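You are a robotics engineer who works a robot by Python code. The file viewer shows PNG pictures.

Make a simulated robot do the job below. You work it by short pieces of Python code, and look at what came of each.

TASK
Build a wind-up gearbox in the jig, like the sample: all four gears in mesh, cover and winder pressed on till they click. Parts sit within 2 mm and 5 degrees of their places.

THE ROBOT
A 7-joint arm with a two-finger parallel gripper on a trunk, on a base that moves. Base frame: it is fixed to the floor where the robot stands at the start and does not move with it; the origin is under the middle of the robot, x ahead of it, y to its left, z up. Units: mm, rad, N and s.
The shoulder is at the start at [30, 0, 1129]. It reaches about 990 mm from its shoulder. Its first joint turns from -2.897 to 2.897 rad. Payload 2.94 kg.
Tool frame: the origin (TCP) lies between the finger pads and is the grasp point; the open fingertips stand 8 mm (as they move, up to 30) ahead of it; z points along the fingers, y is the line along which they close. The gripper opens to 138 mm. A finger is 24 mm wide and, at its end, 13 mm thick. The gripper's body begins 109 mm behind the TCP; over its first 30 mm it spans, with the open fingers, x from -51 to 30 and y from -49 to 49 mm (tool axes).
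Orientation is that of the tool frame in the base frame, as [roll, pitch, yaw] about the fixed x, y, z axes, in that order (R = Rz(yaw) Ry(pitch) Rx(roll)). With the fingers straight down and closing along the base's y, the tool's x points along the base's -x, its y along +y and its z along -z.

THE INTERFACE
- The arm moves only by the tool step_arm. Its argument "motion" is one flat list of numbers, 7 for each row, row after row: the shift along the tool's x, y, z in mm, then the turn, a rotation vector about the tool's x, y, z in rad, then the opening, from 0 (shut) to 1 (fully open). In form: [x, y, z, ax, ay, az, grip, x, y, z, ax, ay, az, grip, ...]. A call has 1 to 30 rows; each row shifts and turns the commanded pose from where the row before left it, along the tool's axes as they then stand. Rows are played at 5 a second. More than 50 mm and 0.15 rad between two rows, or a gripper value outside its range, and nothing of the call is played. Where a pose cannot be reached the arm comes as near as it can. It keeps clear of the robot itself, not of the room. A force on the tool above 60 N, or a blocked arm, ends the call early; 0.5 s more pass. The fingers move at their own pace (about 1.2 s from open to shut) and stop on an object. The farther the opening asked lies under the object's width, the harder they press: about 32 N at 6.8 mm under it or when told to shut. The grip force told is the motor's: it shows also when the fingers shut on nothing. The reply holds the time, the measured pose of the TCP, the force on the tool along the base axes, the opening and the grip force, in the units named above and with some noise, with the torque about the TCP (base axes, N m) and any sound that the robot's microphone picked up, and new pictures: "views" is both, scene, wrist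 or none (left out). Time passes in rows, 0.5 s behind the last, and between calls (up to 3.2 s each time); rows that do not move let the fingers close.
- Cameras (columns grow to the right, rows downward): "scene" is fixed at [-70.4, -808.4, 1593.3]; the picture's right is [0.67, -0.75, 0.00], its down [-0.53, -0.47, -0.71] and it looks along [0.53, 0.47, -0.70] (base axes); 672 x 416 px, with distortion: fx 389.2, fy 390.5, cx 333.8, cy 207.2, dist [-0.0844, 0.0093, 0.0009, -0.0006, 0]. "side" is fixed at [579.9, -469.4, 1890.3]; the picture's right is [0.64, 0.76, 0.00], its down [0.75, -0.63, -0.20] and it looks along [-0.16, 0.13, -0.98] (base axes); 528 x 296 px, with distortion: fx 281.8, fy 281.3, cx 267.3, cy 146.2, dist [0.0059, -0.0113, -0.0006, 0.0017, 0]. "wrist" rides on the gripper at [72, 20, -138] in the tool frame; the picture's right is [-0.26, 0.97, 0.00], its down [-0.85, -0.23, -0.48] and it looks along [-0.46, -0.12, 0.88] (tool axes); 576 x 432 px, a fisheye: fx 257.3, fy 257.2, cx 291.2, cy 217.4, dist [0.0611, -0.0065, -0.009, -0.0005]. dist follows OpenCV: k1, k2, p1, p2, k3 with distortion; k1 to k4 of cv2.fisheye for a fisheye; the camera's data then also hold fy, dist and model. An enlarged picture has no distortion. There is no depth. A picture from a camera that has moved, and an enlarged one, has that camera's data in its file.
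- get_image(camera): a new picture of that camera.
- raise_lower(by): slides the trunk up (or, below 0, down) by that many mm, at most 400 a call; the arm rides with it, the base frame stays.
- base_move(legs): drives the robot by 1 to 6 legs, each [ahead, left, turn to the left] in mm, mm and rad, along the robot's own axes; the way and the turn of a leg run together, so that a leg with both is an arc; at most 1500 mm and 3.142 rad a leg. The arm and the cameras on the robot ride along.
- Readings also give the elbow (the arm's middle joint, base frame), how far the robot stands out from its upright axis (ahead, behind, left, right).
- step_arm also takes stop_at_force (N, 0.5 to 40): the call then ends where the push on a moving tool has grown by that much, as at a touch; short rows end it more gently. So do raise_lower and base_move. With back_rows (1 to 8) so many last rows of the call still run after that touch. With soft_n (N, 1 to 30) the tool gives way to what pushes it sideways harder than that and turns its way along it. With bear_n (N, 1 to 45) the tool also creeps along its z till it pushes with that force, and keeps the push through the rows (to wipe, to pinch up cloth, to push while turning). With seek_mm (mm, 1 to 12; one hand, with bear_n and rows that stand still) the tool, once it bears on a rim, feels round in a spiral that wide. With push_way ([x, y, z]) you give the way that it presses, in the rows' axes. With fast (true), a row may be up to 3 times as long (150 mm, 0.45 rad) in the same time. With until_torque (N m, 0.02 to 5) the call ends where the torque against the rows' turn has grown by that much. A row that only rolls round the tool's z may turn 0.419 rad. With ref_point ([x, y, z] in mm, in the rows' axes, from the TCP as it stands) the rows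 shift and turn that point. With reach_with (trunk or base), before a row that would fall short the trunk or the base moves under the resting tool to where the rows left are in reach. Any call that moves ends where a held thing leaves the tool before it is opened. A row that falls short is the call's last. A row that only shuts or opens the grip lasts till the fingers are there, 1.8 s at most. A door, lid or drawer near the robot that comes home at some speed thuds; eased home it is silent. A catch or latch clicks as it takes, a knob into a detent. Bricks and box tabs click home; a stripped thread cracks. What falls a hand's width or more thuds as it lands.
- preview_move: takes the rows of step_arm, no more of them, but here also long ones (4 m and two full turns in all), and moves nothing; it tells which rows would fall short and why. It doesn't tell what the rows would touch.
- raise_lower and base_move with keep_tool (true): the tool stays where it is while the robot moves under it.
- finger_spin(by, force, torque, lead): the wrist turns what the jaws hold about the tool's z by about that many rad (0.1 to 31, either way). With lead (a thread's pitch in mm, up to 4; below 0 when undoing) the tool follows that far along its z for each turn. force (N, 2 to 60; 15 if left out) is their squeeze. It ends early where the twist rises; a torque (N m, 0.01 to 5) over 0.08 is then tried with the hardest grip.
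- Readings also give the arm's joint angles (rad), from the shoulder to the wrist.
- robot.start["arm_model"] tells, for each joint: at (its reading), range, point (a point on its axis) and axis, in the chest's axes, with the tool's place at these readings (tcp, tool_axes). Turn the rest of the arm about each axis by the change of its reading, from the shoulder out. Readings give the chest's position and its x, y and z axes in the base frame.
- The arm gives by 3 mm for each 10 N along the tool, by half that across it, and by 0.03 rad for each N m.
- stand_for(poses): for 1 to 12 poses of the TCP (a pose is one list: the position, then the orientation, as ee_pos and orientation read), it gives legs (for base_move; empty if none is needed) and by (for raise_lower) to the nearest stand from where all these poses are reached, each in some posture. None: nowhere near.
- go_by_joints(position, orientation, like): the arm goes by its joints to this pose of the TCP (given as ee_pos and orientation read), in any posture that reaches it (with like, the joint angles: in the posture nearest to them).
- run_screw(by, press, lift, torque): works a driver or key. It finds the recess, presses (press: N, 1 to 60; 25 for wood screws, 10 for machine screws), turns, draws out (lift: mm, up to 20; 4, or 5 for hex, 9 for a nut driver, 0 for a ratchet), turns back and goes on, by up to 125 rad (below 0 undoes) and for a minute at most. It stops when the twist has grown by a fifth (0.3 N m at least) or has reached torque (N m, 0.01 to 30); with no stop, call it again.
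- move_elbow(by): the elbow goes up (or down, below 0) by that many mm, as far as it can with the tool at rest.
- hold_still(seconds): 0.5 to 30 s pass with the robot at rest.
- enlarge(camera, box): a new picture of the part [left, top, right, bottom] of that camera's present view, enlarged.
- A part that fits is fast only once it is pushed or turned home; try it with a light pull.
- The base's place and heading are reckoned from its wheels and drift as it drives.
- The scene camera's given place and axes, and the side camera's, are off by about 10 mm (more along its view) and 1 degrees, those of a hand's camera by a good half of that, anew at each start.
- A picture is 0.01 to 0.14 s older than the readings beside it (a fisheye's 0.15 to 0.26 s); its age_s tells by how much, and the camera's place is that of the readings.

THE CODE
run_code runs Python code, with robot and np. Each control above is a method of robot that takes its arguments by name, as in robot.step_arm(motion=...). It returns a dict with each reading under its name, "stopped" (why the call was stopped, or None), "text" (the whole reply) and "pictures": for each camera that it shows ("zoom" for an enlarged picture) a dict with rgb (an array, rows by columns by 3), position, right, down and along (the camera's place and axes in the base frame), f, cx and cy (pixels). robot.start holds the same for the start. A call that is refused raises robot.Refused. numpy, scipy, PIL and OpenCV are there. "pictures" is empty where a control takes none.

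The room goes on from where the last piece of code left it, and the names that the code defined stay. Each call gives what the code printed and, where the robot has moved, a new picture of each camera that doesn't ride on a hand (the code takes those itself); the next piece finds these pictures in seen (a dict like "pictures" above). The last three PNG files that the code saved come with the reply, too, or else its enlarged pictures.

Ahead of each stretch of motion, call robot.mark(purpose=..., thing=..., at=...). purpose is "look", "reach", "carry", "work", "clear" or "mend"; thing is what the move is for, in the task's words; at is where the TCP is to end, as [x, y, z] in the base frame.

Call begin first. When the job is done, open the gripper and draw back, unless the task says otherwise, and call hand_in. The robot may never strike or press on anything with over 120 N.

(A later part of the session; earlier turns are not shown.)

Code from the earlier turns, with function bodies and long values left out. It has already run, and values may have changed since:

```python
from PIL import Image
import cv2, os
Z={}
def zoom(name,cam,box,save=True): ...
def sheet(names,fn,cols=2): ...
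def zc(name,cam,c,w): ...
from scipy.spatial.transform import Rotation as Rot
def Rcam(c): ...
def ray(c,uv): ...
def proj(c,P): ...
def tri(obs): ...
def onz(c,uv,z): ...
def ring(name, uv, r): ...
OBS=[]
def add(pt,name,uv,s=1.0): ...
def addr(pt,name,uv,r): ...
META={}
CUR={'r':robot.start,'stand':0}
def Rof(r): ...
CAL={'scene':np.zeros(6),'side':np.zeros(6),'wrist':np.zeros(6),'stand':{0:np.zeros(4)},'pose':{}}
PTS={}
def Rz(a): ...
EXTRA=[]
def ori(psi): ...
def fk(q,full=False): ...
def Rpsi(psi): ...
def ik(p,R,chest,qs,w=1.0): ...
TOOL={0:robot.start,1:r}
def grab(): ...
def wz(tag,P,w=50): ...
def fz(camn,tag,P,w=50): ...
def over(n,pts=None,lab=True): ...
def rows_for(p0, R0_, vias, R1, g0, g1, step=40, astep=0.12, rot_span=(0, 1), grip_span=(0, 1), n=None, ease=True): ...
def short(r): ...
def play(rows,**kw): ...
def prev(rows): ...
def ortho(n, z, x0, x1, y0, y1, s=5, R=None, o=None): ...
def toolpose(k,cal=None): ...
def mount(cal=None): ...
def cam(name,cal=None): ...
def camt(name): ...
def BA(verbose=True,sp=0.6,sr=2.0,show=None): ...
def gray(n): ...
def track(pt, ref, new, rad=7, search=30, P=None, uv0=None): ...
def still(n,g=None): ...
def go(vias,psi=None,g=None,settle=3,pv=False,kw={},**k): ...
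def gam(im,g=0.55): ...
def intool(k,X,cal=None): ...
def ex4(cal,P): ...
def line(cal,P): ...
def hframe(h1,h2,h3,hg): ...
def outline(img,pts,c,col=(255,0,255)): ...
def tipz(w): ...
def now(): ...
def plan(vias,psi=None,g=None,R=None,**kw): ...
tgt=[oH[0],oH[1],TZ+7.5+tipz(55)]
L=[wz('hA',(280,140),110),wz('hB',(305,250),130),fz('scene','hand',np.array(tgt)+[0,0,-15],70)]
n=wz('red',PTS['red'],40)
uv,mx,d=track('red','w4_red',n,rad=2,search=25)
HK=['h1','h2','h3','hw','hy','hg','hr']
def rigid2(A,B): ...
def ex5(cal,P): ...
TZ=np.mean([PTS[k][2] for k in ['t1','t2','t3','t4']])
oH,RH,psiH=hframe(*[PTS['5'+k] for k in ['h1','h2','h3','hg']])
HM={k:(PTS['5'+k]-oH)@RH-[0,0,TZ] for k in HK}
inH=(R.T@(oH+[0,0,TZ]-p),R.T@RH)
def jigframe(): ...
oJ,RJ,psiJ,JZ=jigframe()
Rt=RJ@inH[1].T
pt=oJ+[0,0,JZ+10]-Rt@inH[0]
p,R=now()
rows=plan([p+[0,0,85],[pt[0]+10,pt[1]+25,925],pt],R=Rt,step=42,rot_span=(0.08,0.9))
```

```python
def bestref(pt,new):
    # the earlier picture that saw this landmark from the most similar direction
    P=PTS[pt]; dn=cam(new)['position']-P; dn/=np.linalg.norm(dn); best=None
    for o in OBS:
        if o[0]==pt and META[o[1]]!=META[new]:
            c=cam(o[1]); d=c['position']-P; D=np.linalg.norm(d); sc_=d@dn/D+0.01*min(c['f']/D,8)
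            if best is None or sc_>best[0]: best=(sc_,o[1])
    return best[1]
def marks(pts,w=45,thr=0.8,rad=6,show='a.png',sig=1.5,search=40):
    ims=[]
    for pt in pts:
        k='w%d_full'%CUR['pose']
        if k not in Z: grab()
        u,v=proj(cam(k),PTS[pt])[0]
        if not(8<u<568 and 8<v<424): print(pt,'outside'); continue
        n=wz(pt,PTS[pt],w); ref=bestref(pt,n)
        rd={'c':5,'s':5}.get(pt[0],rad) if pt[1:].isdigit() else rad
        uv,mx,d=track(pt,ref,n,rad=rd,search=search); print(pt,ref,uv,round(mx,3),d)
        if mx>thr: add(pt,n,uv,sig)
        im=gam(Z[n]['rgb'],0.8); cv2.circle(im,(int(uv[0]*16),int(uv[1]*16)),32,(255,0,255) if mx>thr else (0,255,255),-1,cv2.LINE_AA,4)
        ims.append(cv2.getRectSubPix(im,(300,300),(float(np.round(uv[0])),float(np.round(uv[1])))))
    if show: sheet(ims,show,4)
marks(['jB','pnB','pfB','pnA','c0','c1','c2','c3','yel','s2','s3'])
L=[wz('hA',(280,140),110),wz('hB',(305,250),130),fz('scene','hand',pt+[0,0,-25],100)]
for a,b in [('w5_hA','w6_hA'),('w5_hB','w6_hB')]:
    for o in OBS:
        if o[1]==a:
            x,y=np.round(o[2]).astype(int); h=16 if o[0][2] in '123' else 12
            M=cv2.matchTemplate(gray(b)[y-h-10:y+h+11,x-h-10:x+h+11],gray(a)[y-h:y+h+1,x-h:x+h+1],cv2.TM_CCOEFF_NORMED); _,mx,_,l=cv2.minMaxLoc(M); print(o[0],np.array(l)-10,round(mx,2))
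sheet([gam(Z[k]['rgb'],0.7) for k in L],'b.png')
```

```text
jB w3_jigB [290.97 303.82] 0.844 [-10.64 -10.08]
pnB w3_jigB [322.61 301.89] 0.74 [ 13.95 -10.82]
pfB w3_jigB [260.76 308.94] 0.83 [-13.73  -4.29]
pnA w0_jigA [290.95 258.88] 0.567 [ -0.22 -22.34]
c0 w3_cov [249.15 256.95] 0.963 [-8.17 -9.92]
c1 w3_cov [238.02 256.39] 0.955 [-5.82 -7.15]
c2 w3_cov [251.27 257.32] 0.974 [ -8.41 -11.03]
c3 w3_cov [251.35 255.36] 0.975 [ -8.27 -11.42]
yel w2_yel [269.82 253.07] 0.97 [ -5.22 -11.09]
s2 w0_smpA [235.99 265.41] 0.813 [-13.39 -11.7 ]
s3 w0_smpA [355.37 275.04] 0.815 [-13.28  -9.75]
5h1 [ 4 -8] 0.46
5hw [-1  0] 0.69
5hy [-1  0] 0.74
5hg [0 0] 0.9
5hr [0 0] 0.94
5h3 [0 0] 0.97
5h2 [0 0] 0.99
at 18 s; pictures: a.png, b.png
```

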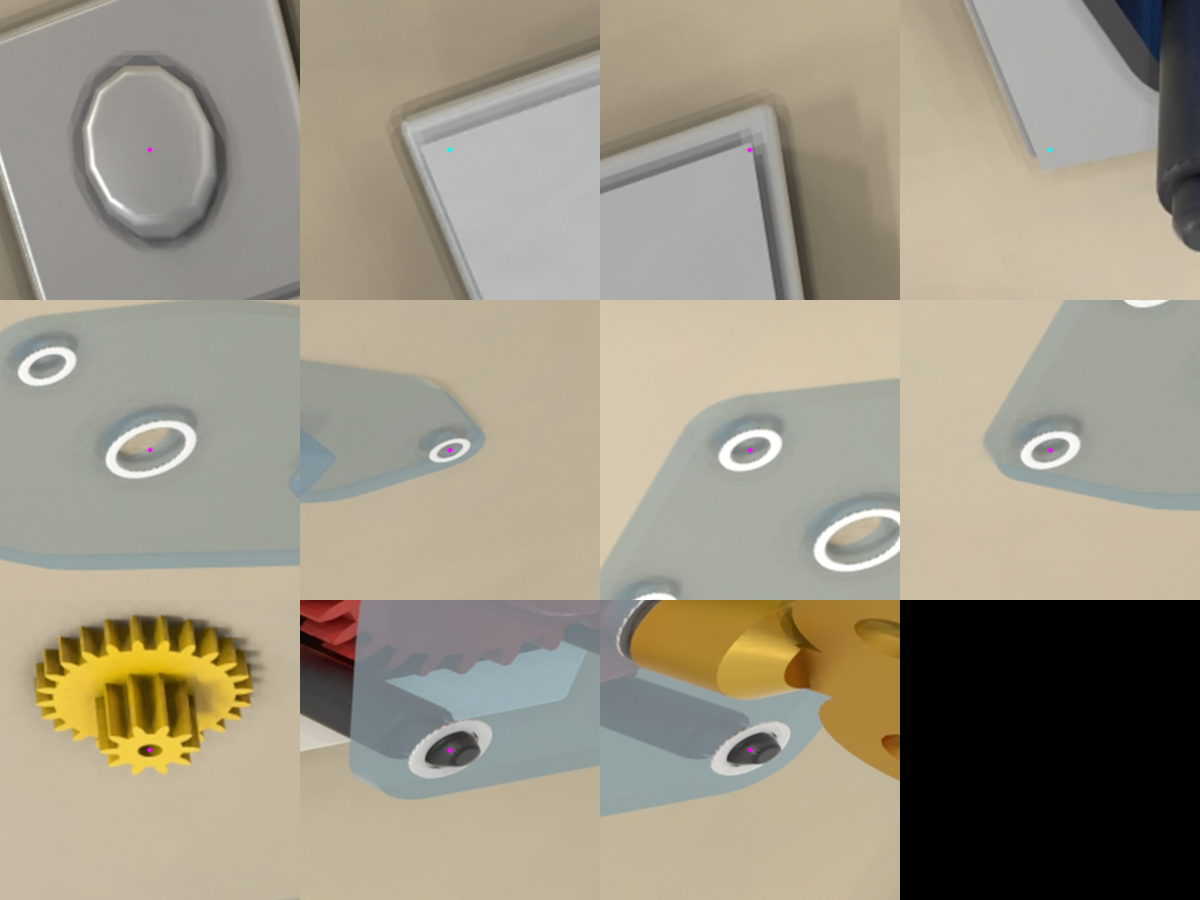

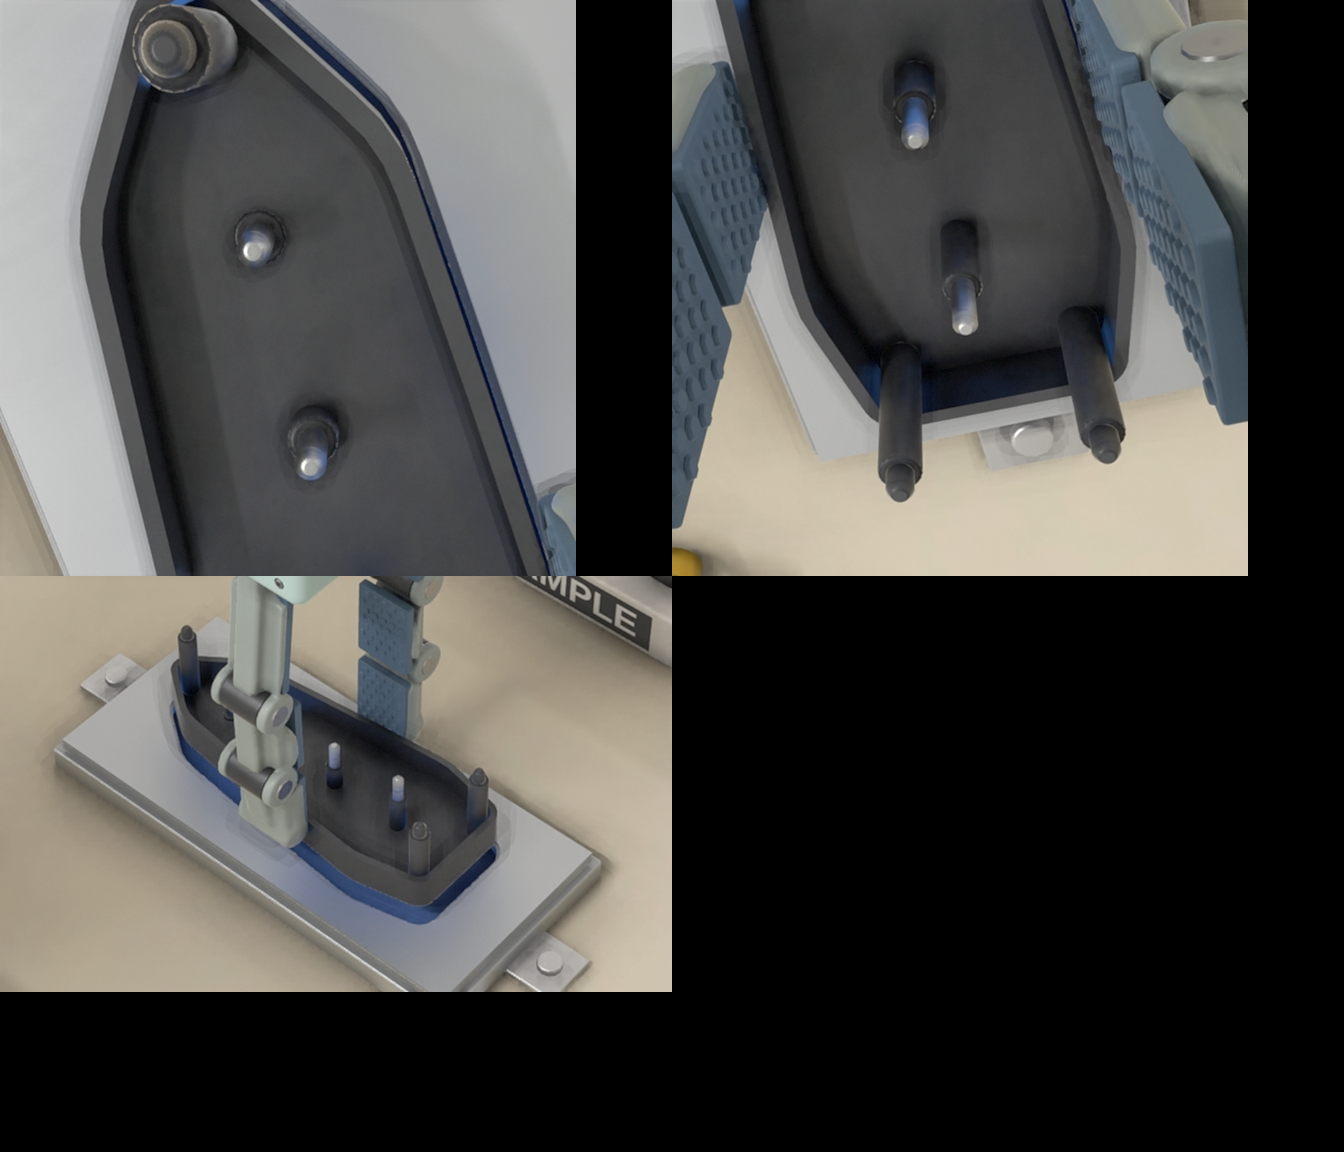

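```python
def drop(pt,n): OBS[:]=[o for o in OBS if not(o[0]==pt and o[1]==n)]
drop('pfB','w6_pfB');drop('jB','w6_jB')
add('pnB','w6_pnB',(295,297),2);add('pfB','w6_pfB',(261,304),2);add('pnA','w6_pnA',(281,278),2);add('jB','w6_jB',(290,296.5),2.5);add('jA','w6_hB',(361,438),1)
for p,uv in [('h1',(187,54)),('hg',(334,170)),('hr',(398,203)),('h2',(420,250)),('h3',(479,196))]: pass
BA(show=['jA','jB','pnA','pnB','pfA','pfB'])
oJ,RJ,psiJ,JZ=jigframe(); print(oJ,psiJ,JZ)
p,R=now(); oh=p+R@inH[0]; Rh=R@inH[1]
print('housing now',oh,'off',oh-oJ-[0,0,JZ],'rot',1000*Rot.from_matrix(Rh@RJ.T).as_rotvec())
im=gam(Z['sc6_hand']['rgb'],0.7)
for k in HK:
    u,v=proj(cam('sc6_hand'),oh+Rh@HM[k])[0]; cv2.circle(im,(int(u*16),int(v*16)),16,(255,0,255),-1,cv2.LINE_AA,4)
Image.fromarray(cv2.resize(im,None,fx=2,fy=2,interpolation=cv2.INTER_CUBIC)).save('a.png')
```

```text
cost 53.1 n 264
scene [ -5.22  -5.21   9.07 -20.27  -7.2   -8.75] +- [1.55 3.31 3.52 1.03 1.26 1.13]
side [ -3.42   2.69 -13.93   0.81  -8.47   7.7 ] +- [1.88 2.14 4.55 1.8  1.68 1.41]
wrist [-0.07 -2.35  2.43 -4.75  5.23  8.33] +- [0.34 0.24 4.4  1.24 1.33 1.44]
pose 0 [-0.   -0.   -0.22  0.79 -0.23  0.02]
pose 1 [ 0.25  0.31 -0.51  1.45  1.51 -1.51]
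pose 2 [-3.21 -1.94 -0.02 -3.64  1.81 -8.53]
pose 3 [-0.54  0.35 -0.5  -1.61  0.61  0.23]
pose 4 [ 0.22  0.37 -0.14 -0.48 -0.16  0.15]
pose 5 [ 0.07 -0.23  0.23  0.62  0.32  0.67]
pose 6 [ 0.25 -0.5   0.65 -0.55 -0.4  -0.37]
jA [ 422.12 -463.61  813.56] [0.59 0.65 4.44]
jB [ 420.38 -239.86  813.54] [0.43 0.43 4.44]
pfA [ 467.13 -447.9   823.05] [0.6  0.65 4.44]
pfB [ 465.18 -254.71  823.07] [0.42 0.41 4.44]
pnA [ 376.79 -448.59  823.08] [0.62 0.68 4.44]
pnB [ 375.43 -255.39  823.02] [0.47 0.47 4.44]
[ 421.14 -359.21    0.  ] 90.44453446616791 823.0543689982028
housing now [ 420.63 -359.1   832.03] off [-0.51  0.11  8.98] rot [-1.45 -2.68 -4.23]
at 18 s; pictures: a.png
```

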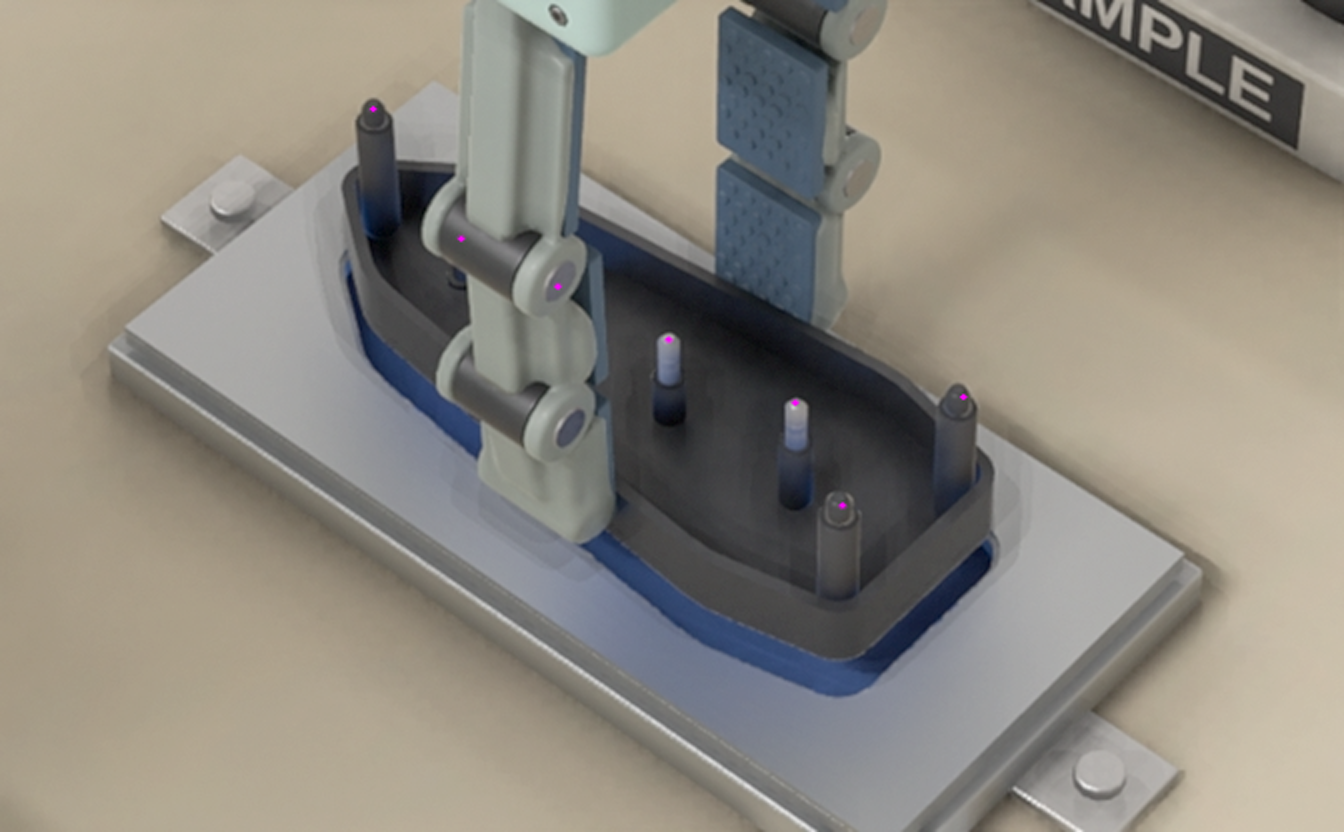

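```python
Rt=RJ@inH[1].T; pt=oJ+[0,0,JZ+4]-Rt@inH[0]
robot.mark(purpose='carry',thing='housing',at=[pt[0],pt[1],pt[2]-9])
rows=plan([pt],R=Rt,n=1)+[[0,0,2.5,0,0,0,CUR['g']]]*2+[[0,0,1.5,0,0,0,CUR['g']]]*5+still(2)
r=play(rows,stop_at_force=6)
print('housing bottom below the jig top by',JZ-(r['ee_pos'][2]+0.65-inH[0][2]))
n=fz('scene','hand',pt+[0,0,-25],100); Image.fromarray(cv2.resize(gam(Z[n]['rgb'],0.7),None,fx=2,fy=2,interpolation=cv2.INTER_CUBIC)).save('a.png')
```

```text
t 20.3 p [ 421.5 -359.   848.6] psi 90.47 zax [ 7.6 -4.9] F [0.4, 0.4, -0.7] M [0.02, 0.01, 0.01] w 54.8 ff 32.0 q [-0.29  0.6  -0.72  2.29  0.85  0.52  0.46] stopped stopped in row 8: the force on the tool changed by as much as was asked; the commanded pose now lies on the row's line, as far along as the tool got
   > joints allow a turn about the tool's z of: [2.793, -5.236]
   > stopped in row 8: the force on the tool changed by as much as was asked; the commanded pose now lies on the row's line, as far along as the tool got
housing bottom below the jig top by 2.219915684127386
at 20 s; pictures: scene, side, a.png
```

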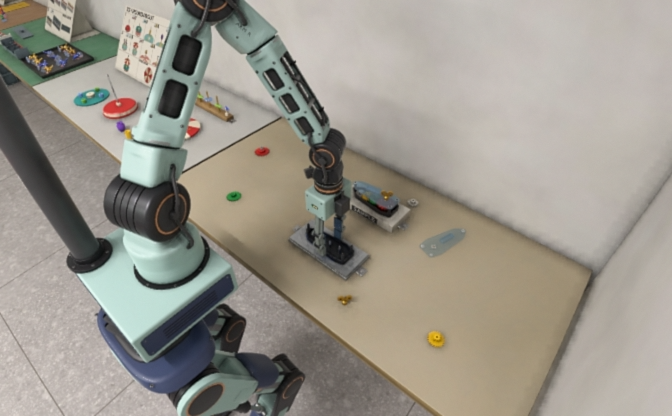

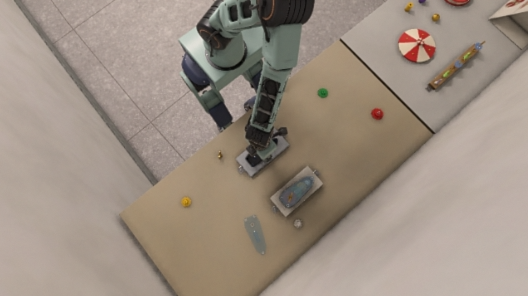

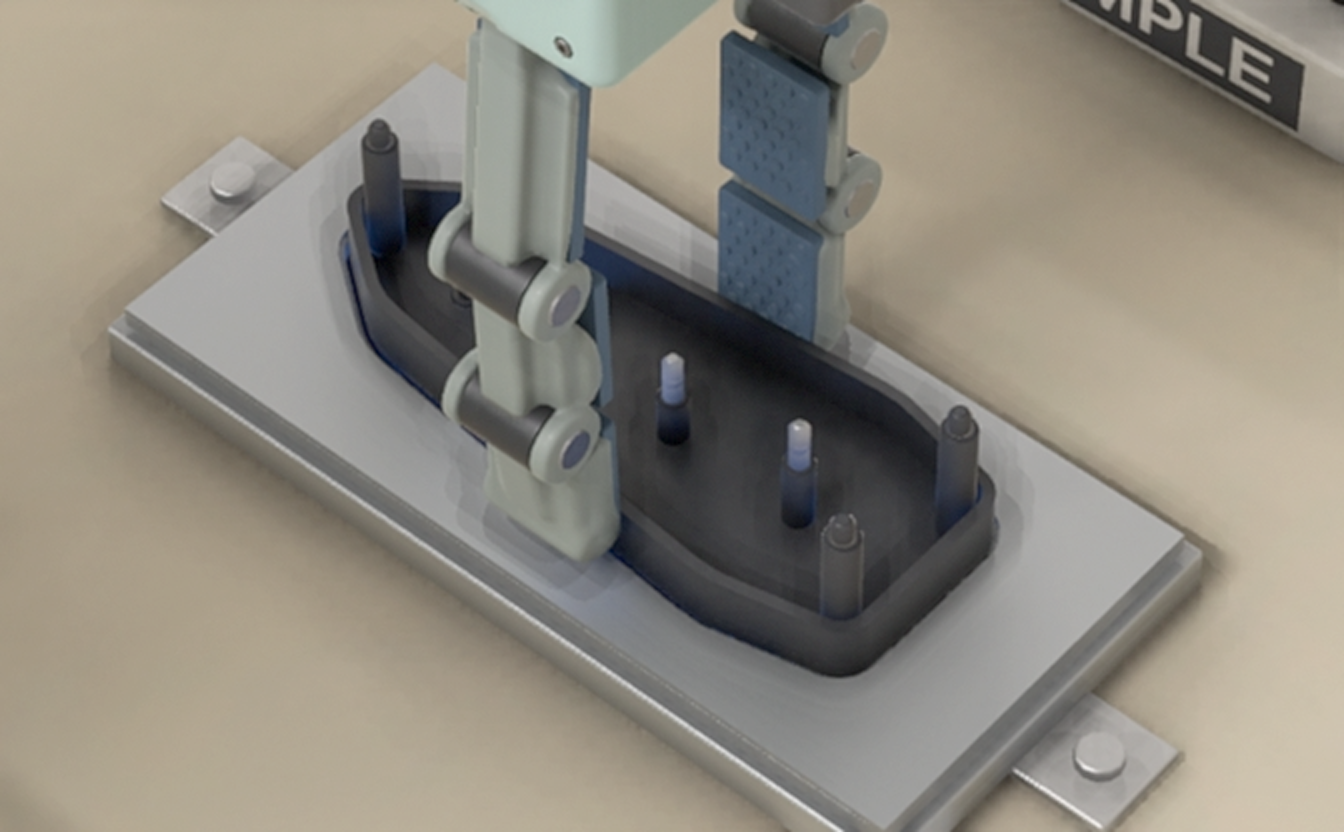

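```python
marks(['jB','pnB','pfB','pnA','c0','c1','c2','c3','yel','s2'],show=None)
L=[wz('hA',(280,140),110),wz('hB',(305,250),130)]
uv,mx,d=track('jA','w6_hB','w7_hB'); print(uv,mx,d)
if mx>.8: add('jA','w7_hB',uv,1)
BA(False)
oJ,RJ,psiJ,JZ=jigframe()
p,R=now(); oh=p+R@inH[0]; Rh=R@inH[1]
print(CAL['pose'][7],'off',oh-oJ-[0,0,JZ],'rot',1000*Rot.from_matrix(Rh@RJ.T).as_rotvec())
sheet([gam(Z[k]['rgb'],0.7) for k in L],'b.png')
```

```text
jB w6_jB [300.74 313.82] 0.992 [-1.86 -0.53]
pnB w6_pnB [313.07 314.71] 0.983 [2.7  1.56]
pfB w6_pfB [270.12 314.41] 0.988 [-3.75  1.29]
pnA w6_pnA [293.24 279.68] 0.972 [ 0.92 -0.5 ]
c0 w6_c0 [260.02 264.97] 0.993 [ 4.35 -0.44]
c1 w6_c1 [248.13 261.97] 0.993 [ 5.29 -0.81]
c2 w6_c2 [263.7 266.6] 0.989 [ 4.56 -0.94]
c3 w6_c3 [263.73 265.78] 0.991 [ 5.22 -0.09]
yel w6_yel [278.03 264.98] 0.997 [3.46 2.51]
s2 w6_s2 [248.62 267.82] 0.977 [ 1.55 -4.16]
[359.37 480.16] 0.9023399353027344 [0.86 0.49]
[-0.01 -0.09  0.17  1.55  0.23 -1.3 ] off [ 0.61  0.23 -2.62] rot [-1.32 -6.06 -0.14]
at 20 s; pictures: b.png
```

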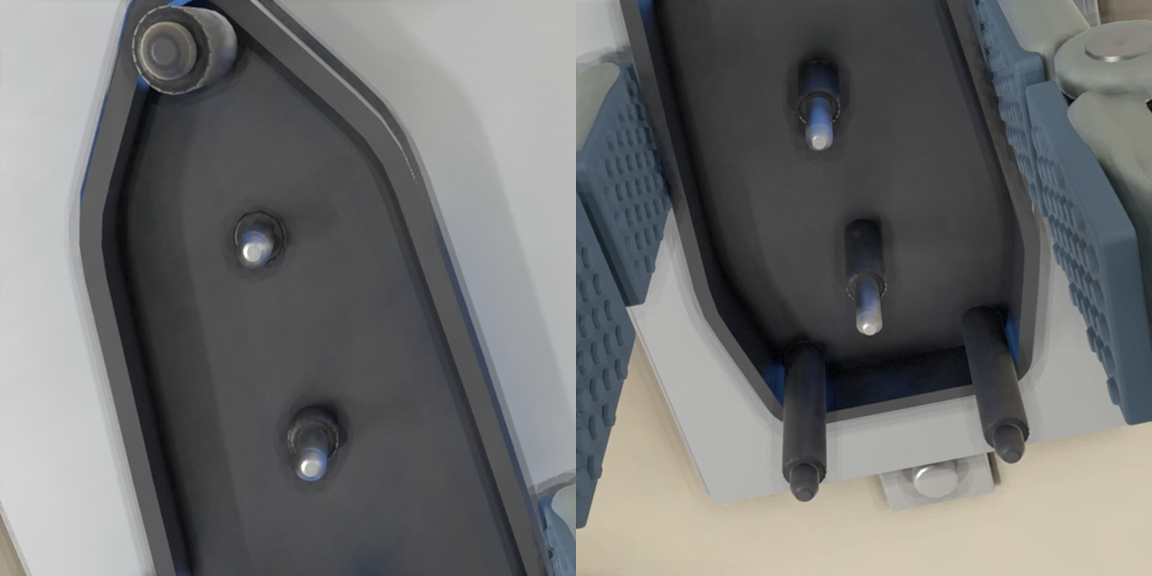

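```python
Rt=RJ@inH[1].T; pt=oJ+[0.1,0,JZ-5.8]-Rt@inH[0]
r=play(plan([pt],R=Rt,n=2)+still(3))
marks(['jB','pnB','pfB','pnA','c0','c1','c2','c3','yel','s2'],show=None)
L=[wz('hA',(280,140),110),wz('hB',(305,250),130)]
BA(False)
oJ,RJ,psiJ,JZ=jigframe()
p,R=now(); oh=p+R@inH[0]; Rh=R@inH[1]
print(CAL['pose'][8],'off',oh-oJ-[0,0,JZ],'rot',1000*Rot.from_matrix(Rh@RJ.T).as_rotvec())
n=fz('scene','hand',pt+[0,0,-25],100)
sheet([gam(Z[k]['rgb'],0.7) for k in L+[n]],'b.png')
```

```text
t 21.3 p [ 420.6 -359.5  847.2] psi 90.53 zax [-3.6 -3. ] F [1.6, 0.9, 0.1] M [-0.04, -0.03, 0.03] w 54.8 ff 31.6 q [-0.29  0.62 -0.72  2.28  0.84  0.53  0.47] stopped None
   > mean force: [0.62, 0.66, 0.71]
   > joints allow a turn about the tool's z of: [2.793, -5.236]
jB w7_jB [296.98 314.04] 0.992 [-5.8  -1.62]
pnB w7_pnB [303.56 317.34] 0.993 [-6.58  3.51]
pfB w7_pfB [273.48 313.86] 0.994 [-0.48 -0.58]
pnA w7_pnA [292.15 288.69] 0.988 [0.18 8.43]
c0 w6_c0 [262.05 270.86] 0.989 [7.25 5.59]
c1 w6_c1 [249.61 264.96] 0.986 [7.89 2.83]
c2 w6_c2 [265.09 272.9 ] 0.996 [7.56 5.41]
c3 w6_c3 [265.36 270.72] 0.985 [7.55 6.27]
yel w6_yel [277.68 269.46] 0.988 [3.51 7.  ]
s2 w6_s2 [255.95 276.27] 0.973 [11.08  4.5 ]
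[ 0.06  0.12 -0.75  0.15  0.51 -1.18] off [-0.54 -0.03 -5.13] rot [-0.8   5.42  0.83]
at 21 s; pictures: scene, side, b.png
```

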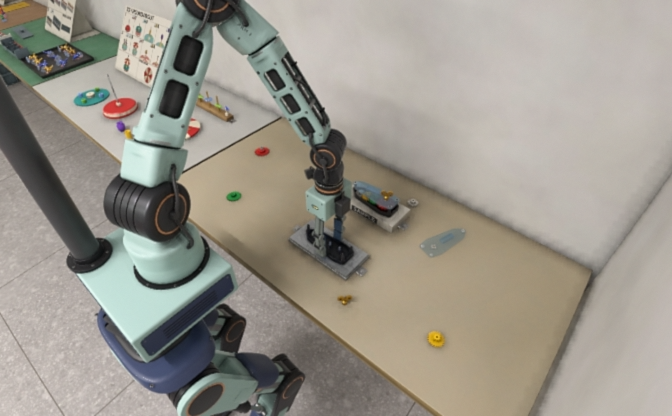

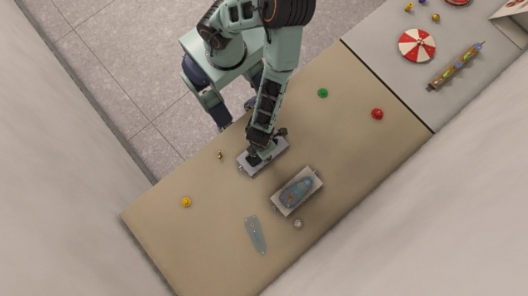

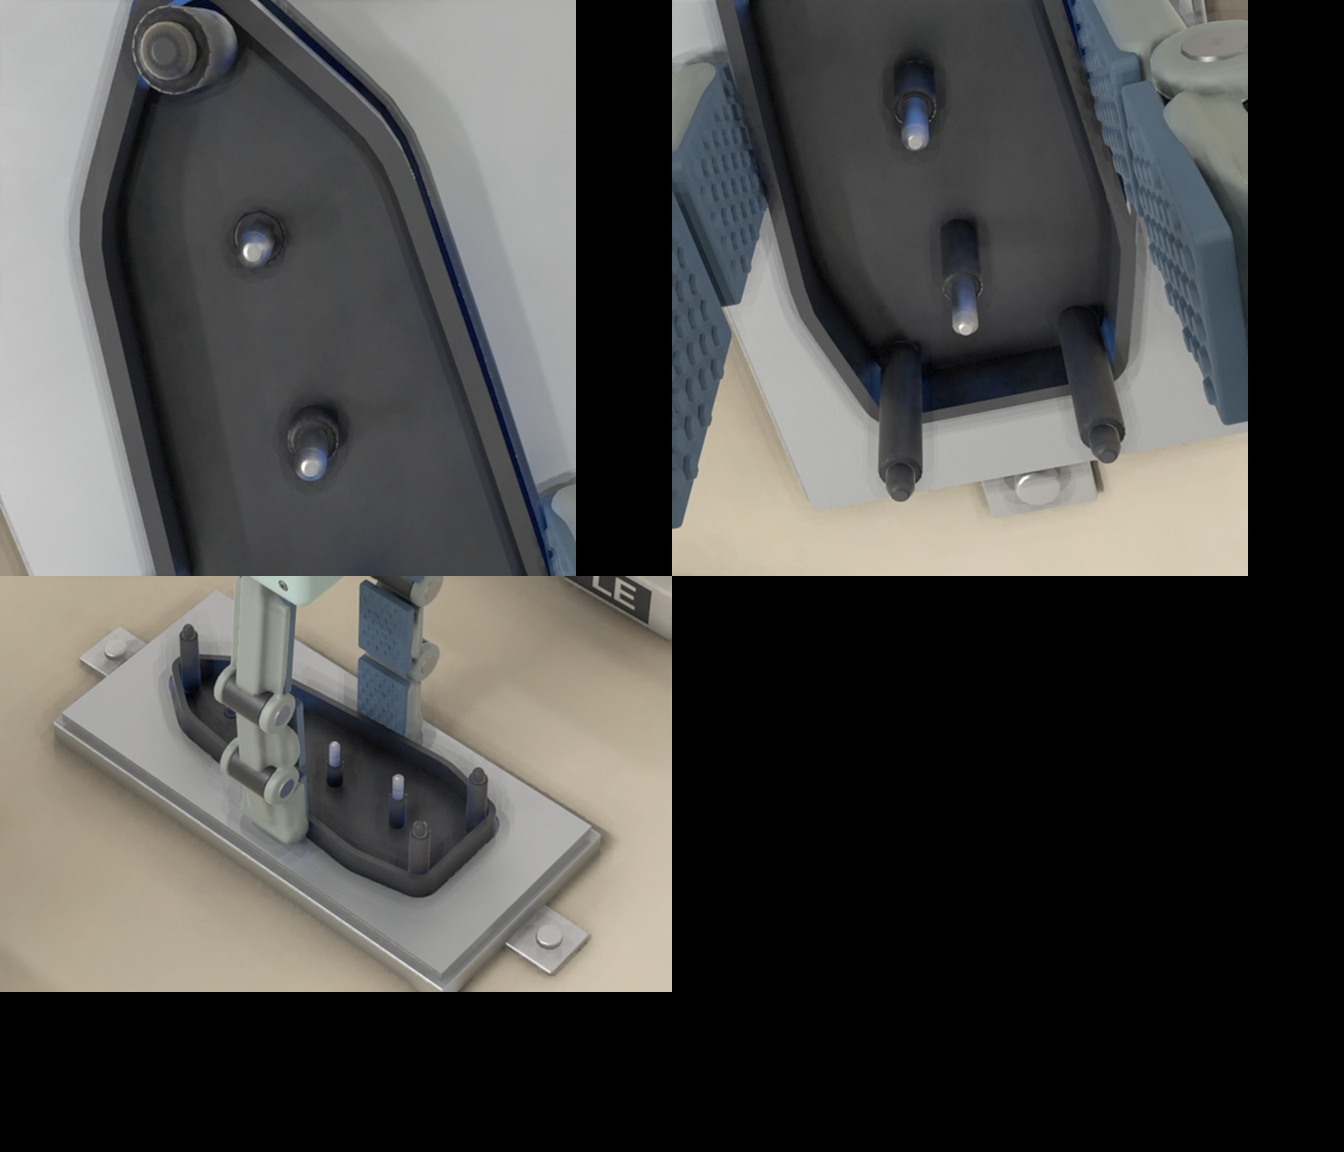

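```python
for k in ['white','yel','green','red']: print(k,PTS[k],PTS[k][2]-TZ)
# sample: gear tops
for nm,ob in [('white',[('w0_smpB',(209,368)),('sd_smpB',(209,187)),('sc_sample2',(353,181)),('w2_smpB',(98,315)),('w1_smpB',(135,213))]),
              ('yel',[('w0_smpB',(125,399)),('sd_smpB',(166,225)),('sc_sample2',(456,217)),('w1_smpB',(60,240))]),
              ('green',[('w0_smpA',(514,362)),('sd_smpA',(380,49)),('sc_sample2',(575,262)),('w1_smpA',(556,227))])]:
    print(nm,tri([(cam(n),uv) for n,uv in ob]))
print('block top',tri([(cam('sc_smp'),(85,157)),(cam('sd_smpB'),(216,42)),(cam('w0_smpB'),(338,186))]),tri([(cam('sc_smp'),(564,245)),(cam('sd_smpA'),(288,268)),(cam('w0_smpA'),(241,412))]))
print('rings',PTS['s1'],PTS['s2'],PTS['c0'],TZ)
def ov(n,c,z,h=26,s=10): return ortho(n,z,c[0]-h,c[0]+h,c[1]-h,c[1]+h,s)
ims=[ov('sd_white',PTS['white'],PTS['white'][2]),ov('sc_white',PTS['white'],PTS['white'][2]),ov('w3_green',PTS['green'],PTS['green'][2]),ov('w3_green',PTS['green'],TZ+4),ov('w4_red',PTS['red'],TZ+4,28,9.28),ov('w4_red',PTS['red'],TZ+12,28,9.28)]
sheet(ims,'a.png',3)
```

```text
white [ 716.34 -423.51  820.62] 13.266905402755015
yel [ 383.62 -698.22  820.57] 13.22294965777769
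green [388.24  -2.13 820.59] 13.235871477818478
red [596.33 106.92 833.43] 26.081332306180343
white (array([ 620.18, -303.1 ,  851.04]), [0.22, 0.2, 0.13, 0.18, 0.2])
yel (array([ 620.48, -328.54,  855.99]), [0.18, 0.11, 0.12, 0.12])
green (array([ 620.88, -356.87,  860.63]), [0.33, 0.13, 0.25, 0.09])
block top (array([ 575.86, -256.19,  833.84]), [0.43, 0.46, 0.76]) (array([ 665.7 , -443.38,  833.68]), [0.35, 0.17, 0.29])
rings [ 619.74 -281.23  870.88] [ 603.8  -413.01  870.85] [ 609.02 -557.54  812.06] 807.3501536322904
at 21 s; pictures: a.png
```

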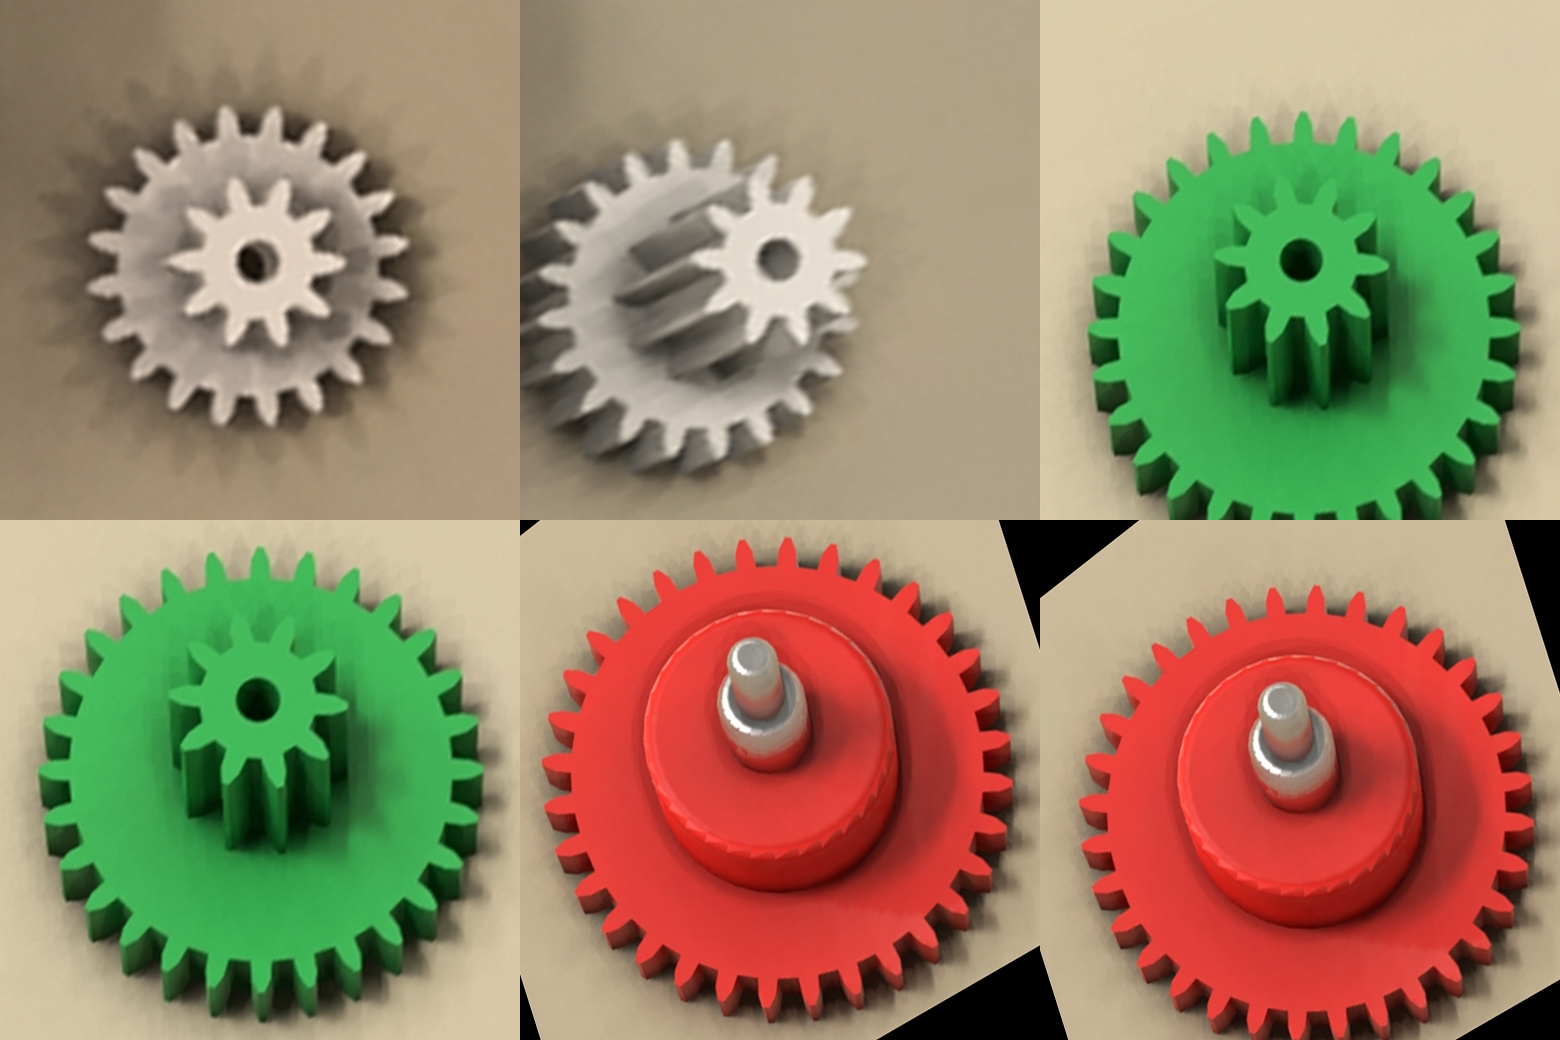

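```python
HZ=JZ-5.1
robot.mark(purpose='clear',thing='housing',at=list(now()[0]+[0,0,45]))
play([[0,0,0,0,0,0,0.52]]+[[0,0,-8,0,0,0,0.52],[0,0,-17,0,0,0,0.52],[0,0,-25,0,0,0,0.52]])
W=PTS['white'].copy()
robot.mark(purpose='reach',thing='white gear',at=[W[0],W[1],TZ+7.7+19.1])
p,R=now()
go([[p[0]+20,p[1]-4,960],[W[0]-5,W[1],965],[W[0],W[1],880]],psi=107.5,g=0.25,pv=True,step=45,grip_span=(0.1,0.7))
grab()
Image.fromarray(Z['w%d_full'%CUR['pose']]['rgb']).resize((1152,864)).save('w.png')
n=fz('scene','house',oJ+[0,10,HZ+15],80);n2=fz('side','house',oJ+[0,10,HZ+15],70)
sheet([gam(Z[n]['rgb'],.7),gam(Z[n2]['rgb'],.7)],'a.png');print(n,n2)
```

```text
t 23.0 p [ 422.4 -358.1  896.8] psi 90.53 zax [-1.6 -3. ] F [-0.5, 0.1, 0.4] M [0.03, 0.06, 0.0] w 71.5 ff 0.2 q [-0.43  0.51 -0.88  2.28  0.67  0.64  0.61] stopped None
   > joints allow a turn about the tool's z of: [2.793, -5.236]
14 rows: every row is in reach
t 25.9 p [ 715.5 -428.8  877.7] psi 107.37 zax [-2.1  4.6] F [0.1, -0.3, 0.5] M [-0.04, 0.04, 0.01] w 34.9 ff 0.1 q [ 0.01  1.15 -0.67  0.97  0.66  1.2   0.68] stopped None
   > mean force: [-0.02, -0.07, -0.18]
   > joints allow a turn about the tool's z of: [2.443, -4.189]
sc10_house sd10_house
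at 26 s; pictures: scene, side, w.png, a.png
```

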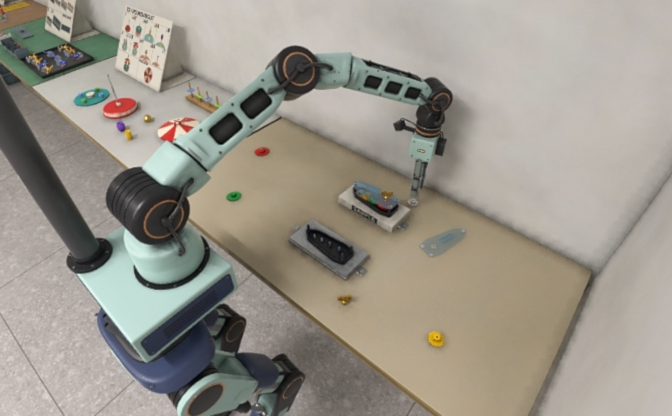

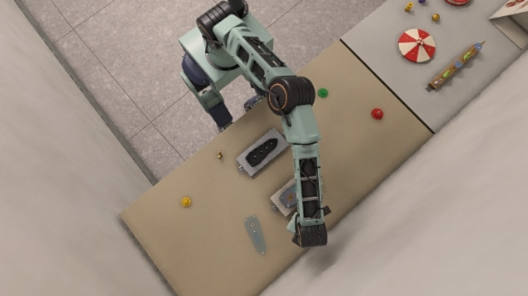

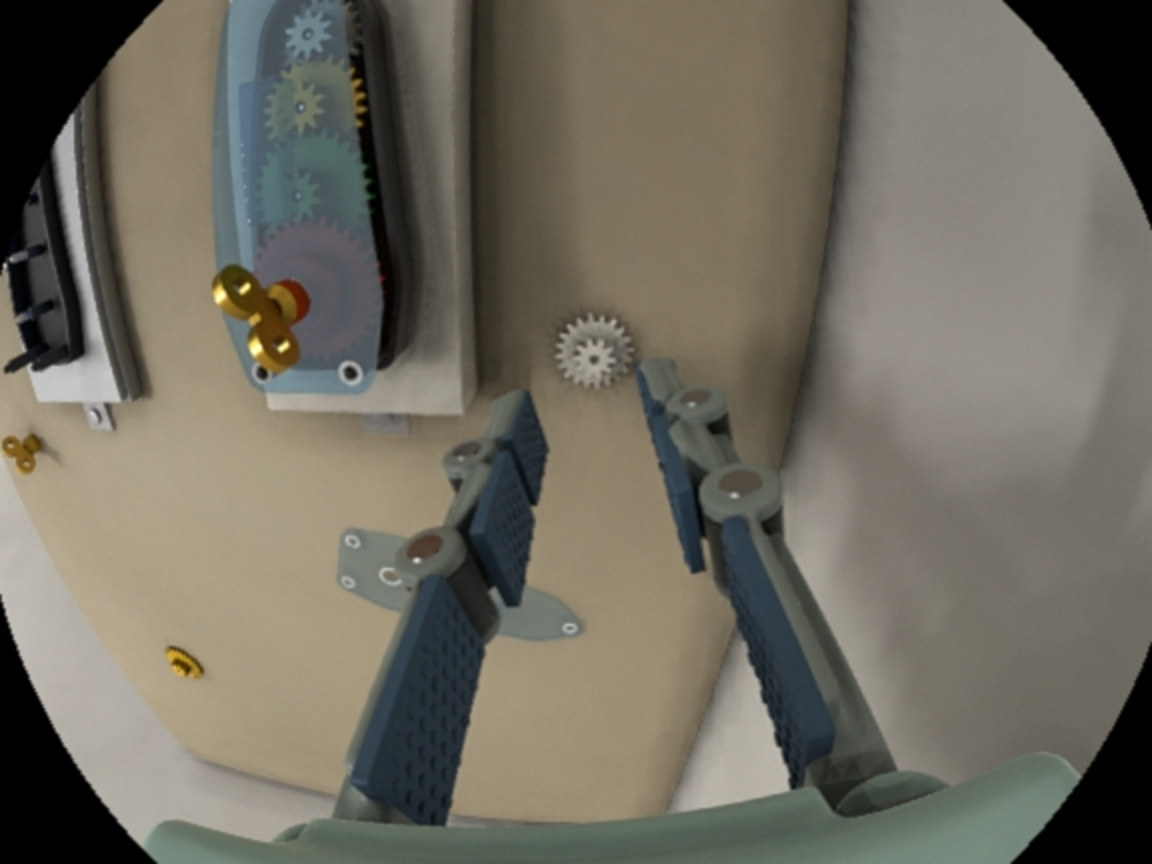

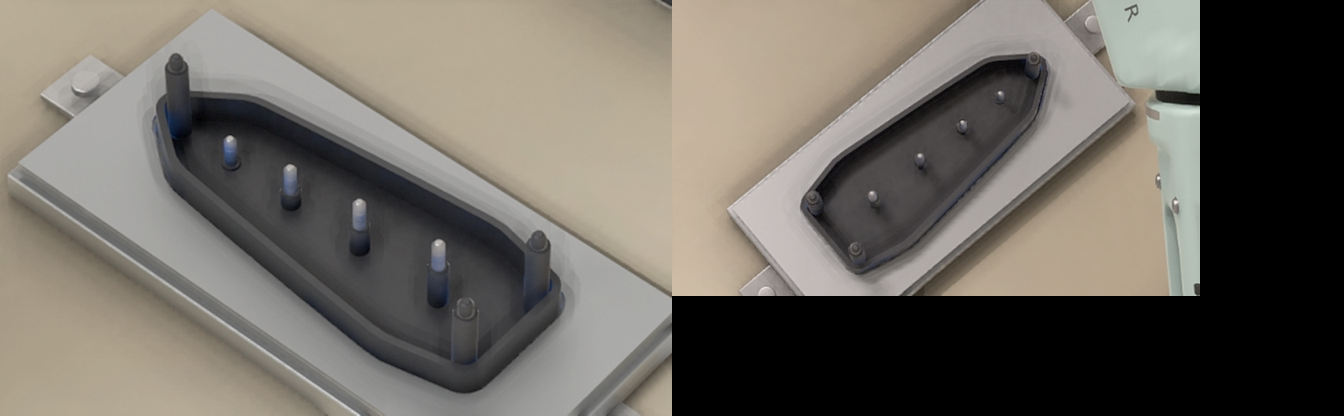

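```python
from scipy.ndimage import map_coordinates, gaussian_filter
from scipy.optimize import minimize
GEAR={'p':(10,5.65,8.75),'white':(20,12.6,15.7),'yel':(26,16.5,19.5),'green':(30,19.1,22.15),'red':(34,21.9,24.9)}
def gear_edge(N,r0,r1,hole=None):
    # outline points and outward normals, tooth on +x
    P=[];Nn=[]
    prof=[(r0,1.12),(r0+.45*(r1-r0),0.98),(r1,0.27)]
    for k in range(N):
        Q=Rz(2*np.pi*k/N)[:2,:2]
        for sg in (1,-1):
            for (a,b) in [(prof[0],prof[1]),(prof[1],prof[2])]:
                a=np.array(a);b=np.array(b);t=(b-a)/np.linalg.norm(b-a);n=np.array([-t[1],t[0]])
                for s in (.3,.6,.85):
                    P.append(Q@((a+(b-a)*s)*[1,sg]));Nn.append(Q@(n*[1,sg]))
        P.append(Q@[r1,0]);Nn.append(Q@[1,0])
        v=Q@Rz(np.pi/N)[:2,:2]@[1,0]
        for _ in range(2): P.append(v*r0);Nn.append(v)
    if hole:
        for a in np.arange(0,2*np.pi,0.1): v=np.array([np.cos(a),np.sin(a)]);P.append(v*hole);Nn.append(-v)
    return np.array(P),np.array(Nn)
def fitgear(n,kind,c0,z,c=None,Rf=np.eye(3),rng=1.5,ph0=None,mask=None,freez=False,clip=25,dl=0.2,fixc=False):
    c=c or cam(n); N,r0,r1=GEAR[kind]; P,Nn=gear_edge(N,r0,r1,2.15 if kind=='p' else None)
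    im=np.stack([gaussian_filter(Z[n]['rgb'][...,i].astype(float),0.6) for i in range(3)])
    def W(p,X):
        Q=Rz(p[2])[:2,:2]; X=X@Q.T+p[:2]; return np.c_[X,np.full(len(X),p[3] if len(p)>3 else z)]@Rf.T
    def S(p,X):
        uv=proj(c,W(p,X)); return np.stack([map_coordinates(im[i],[uv[:,1],uv[:,0]],order=1,mode='nearest') for i in range(3)],1)
    def score(p):
        a=S(p,P-dl*Nn);b=S(p,P+dl*Nn);d=S(p,P-2.2*dl*Nn)
        e=np.tanh(np.linalg.norm(a-b,axis=1)/clip)-0.7*np.tanh(np.linalg.norm(a-d,axis=1)/clip)
        if mask is not None: e=e*mask(W(p,P))
        return -e.mean()
    phs=np.arange(0,2*np.pi/N,0.3/r1) if ph0 is None else ph0+np.arange(-2,3)*0.3/r1
    g=np.arange(-rng,rng+.01,0.3) if not fixc else [0]
    C=sorted([(score(np.array([c0[0]+dx,c0[1]+dy,ph])),dx,dy,ph) for dx in g for dy in g for ph in phs])[:3]
    best=None
    for _,dx,dy,ph in C:
        p0=np.array([c0[0]+dx,c0[1]+dy,ph]+([z] if freez else [])); sc_=np.array([.15,.15,.15/r1]+([.3] if freez else []))
        if fixc: sc_[:2]=0
        s=minimize(lambda v:score(p0+v*sc_),np.zeros(len(p0)),method='Nelder-Mead',options={'initial_simplex':np.vstack([np.zeros(len(p0)),np.eye(len(p0))]),'xatol':.03,'fatol':1e-5})
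        if best is None or s.fun<best[0]: best=(s.fun,p0+s.x*sc_)
    p=best[1]; pit=360/N
    return dict(c=np.array([p[0],p[1],p[3] if freez else z]),ph=(np.degrees(p[2])+pit/2)%pit-pit/2,score=-best[0],uv=proj(c,W(p,P)),uvc=proj(c,W(p,np.zeros((1,2))))[0],n=n)
def drawfit(fits,sc_=1.5,g=0.8):
    im=cv2.resize(gam(Z[fits[0]['n']]['rgb'],g),None,fx=sc_,fy=sc_,interpolation=cv2.INTER_CUBIC)
    for f in fits:
        print(f['n'],f['c'],'phase %.2f score %.2f'%(f['ph'],f['score']))
        for u,v in (f['uv']+.5)*sc_-.5: cv2.circle(im,(int(u*16),int(v*16)),12,(255,0,255),-1,cv2.LINE_AA,4)
    return im
marks(['s3','c1','c2','c3','yel','jA'],show='b.png')
n=wz('white',PTS['white']-[0,0,5],55)
BA(False); print(CAL['pose'][10])
f1=fitgear(n,'p',PTS['white'],PTS['white'][2]); f2=fitgear(n,'white',f1['c'],TZ+4,rng=0.9)
wz('fL',(255,222),70);wz('fR',(335,205),70)
Image.fromarray(drawfit([f1,f2])).save('a.png');sheet(['w10_fL','w10_fR'],'c.png')
```

```text
s3 sd_smpA [321.   294.02] 0.866 [21.4  -0.92]
c1 w3_cov [296.35 274.21] 0.965 [ 6.9  -5.33]
c2 sd_cover [312.37 274.56] 0.949 [10.68 -3.53]
c3 w6_c3 [313.88 270.8 ] 0.971 [10.65 -4.13]
yel w6_yel [334.7  254.25] 0.895 [ 7.24 -4.18]
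jA w6_hB [336.05 291.63] 0.621 [11.86 -2.03]
[-0.58  0.12  0.61 -0.81 -0.09  0.43]
w10_white [ 716.36 -423.81  820.11] phase -0.78 score 0.89
w10_white [ 716.38 -424.05  811.35] phase 8.20 score 0.66
at 26 s; pictures: b.png, a.png, c.png
```

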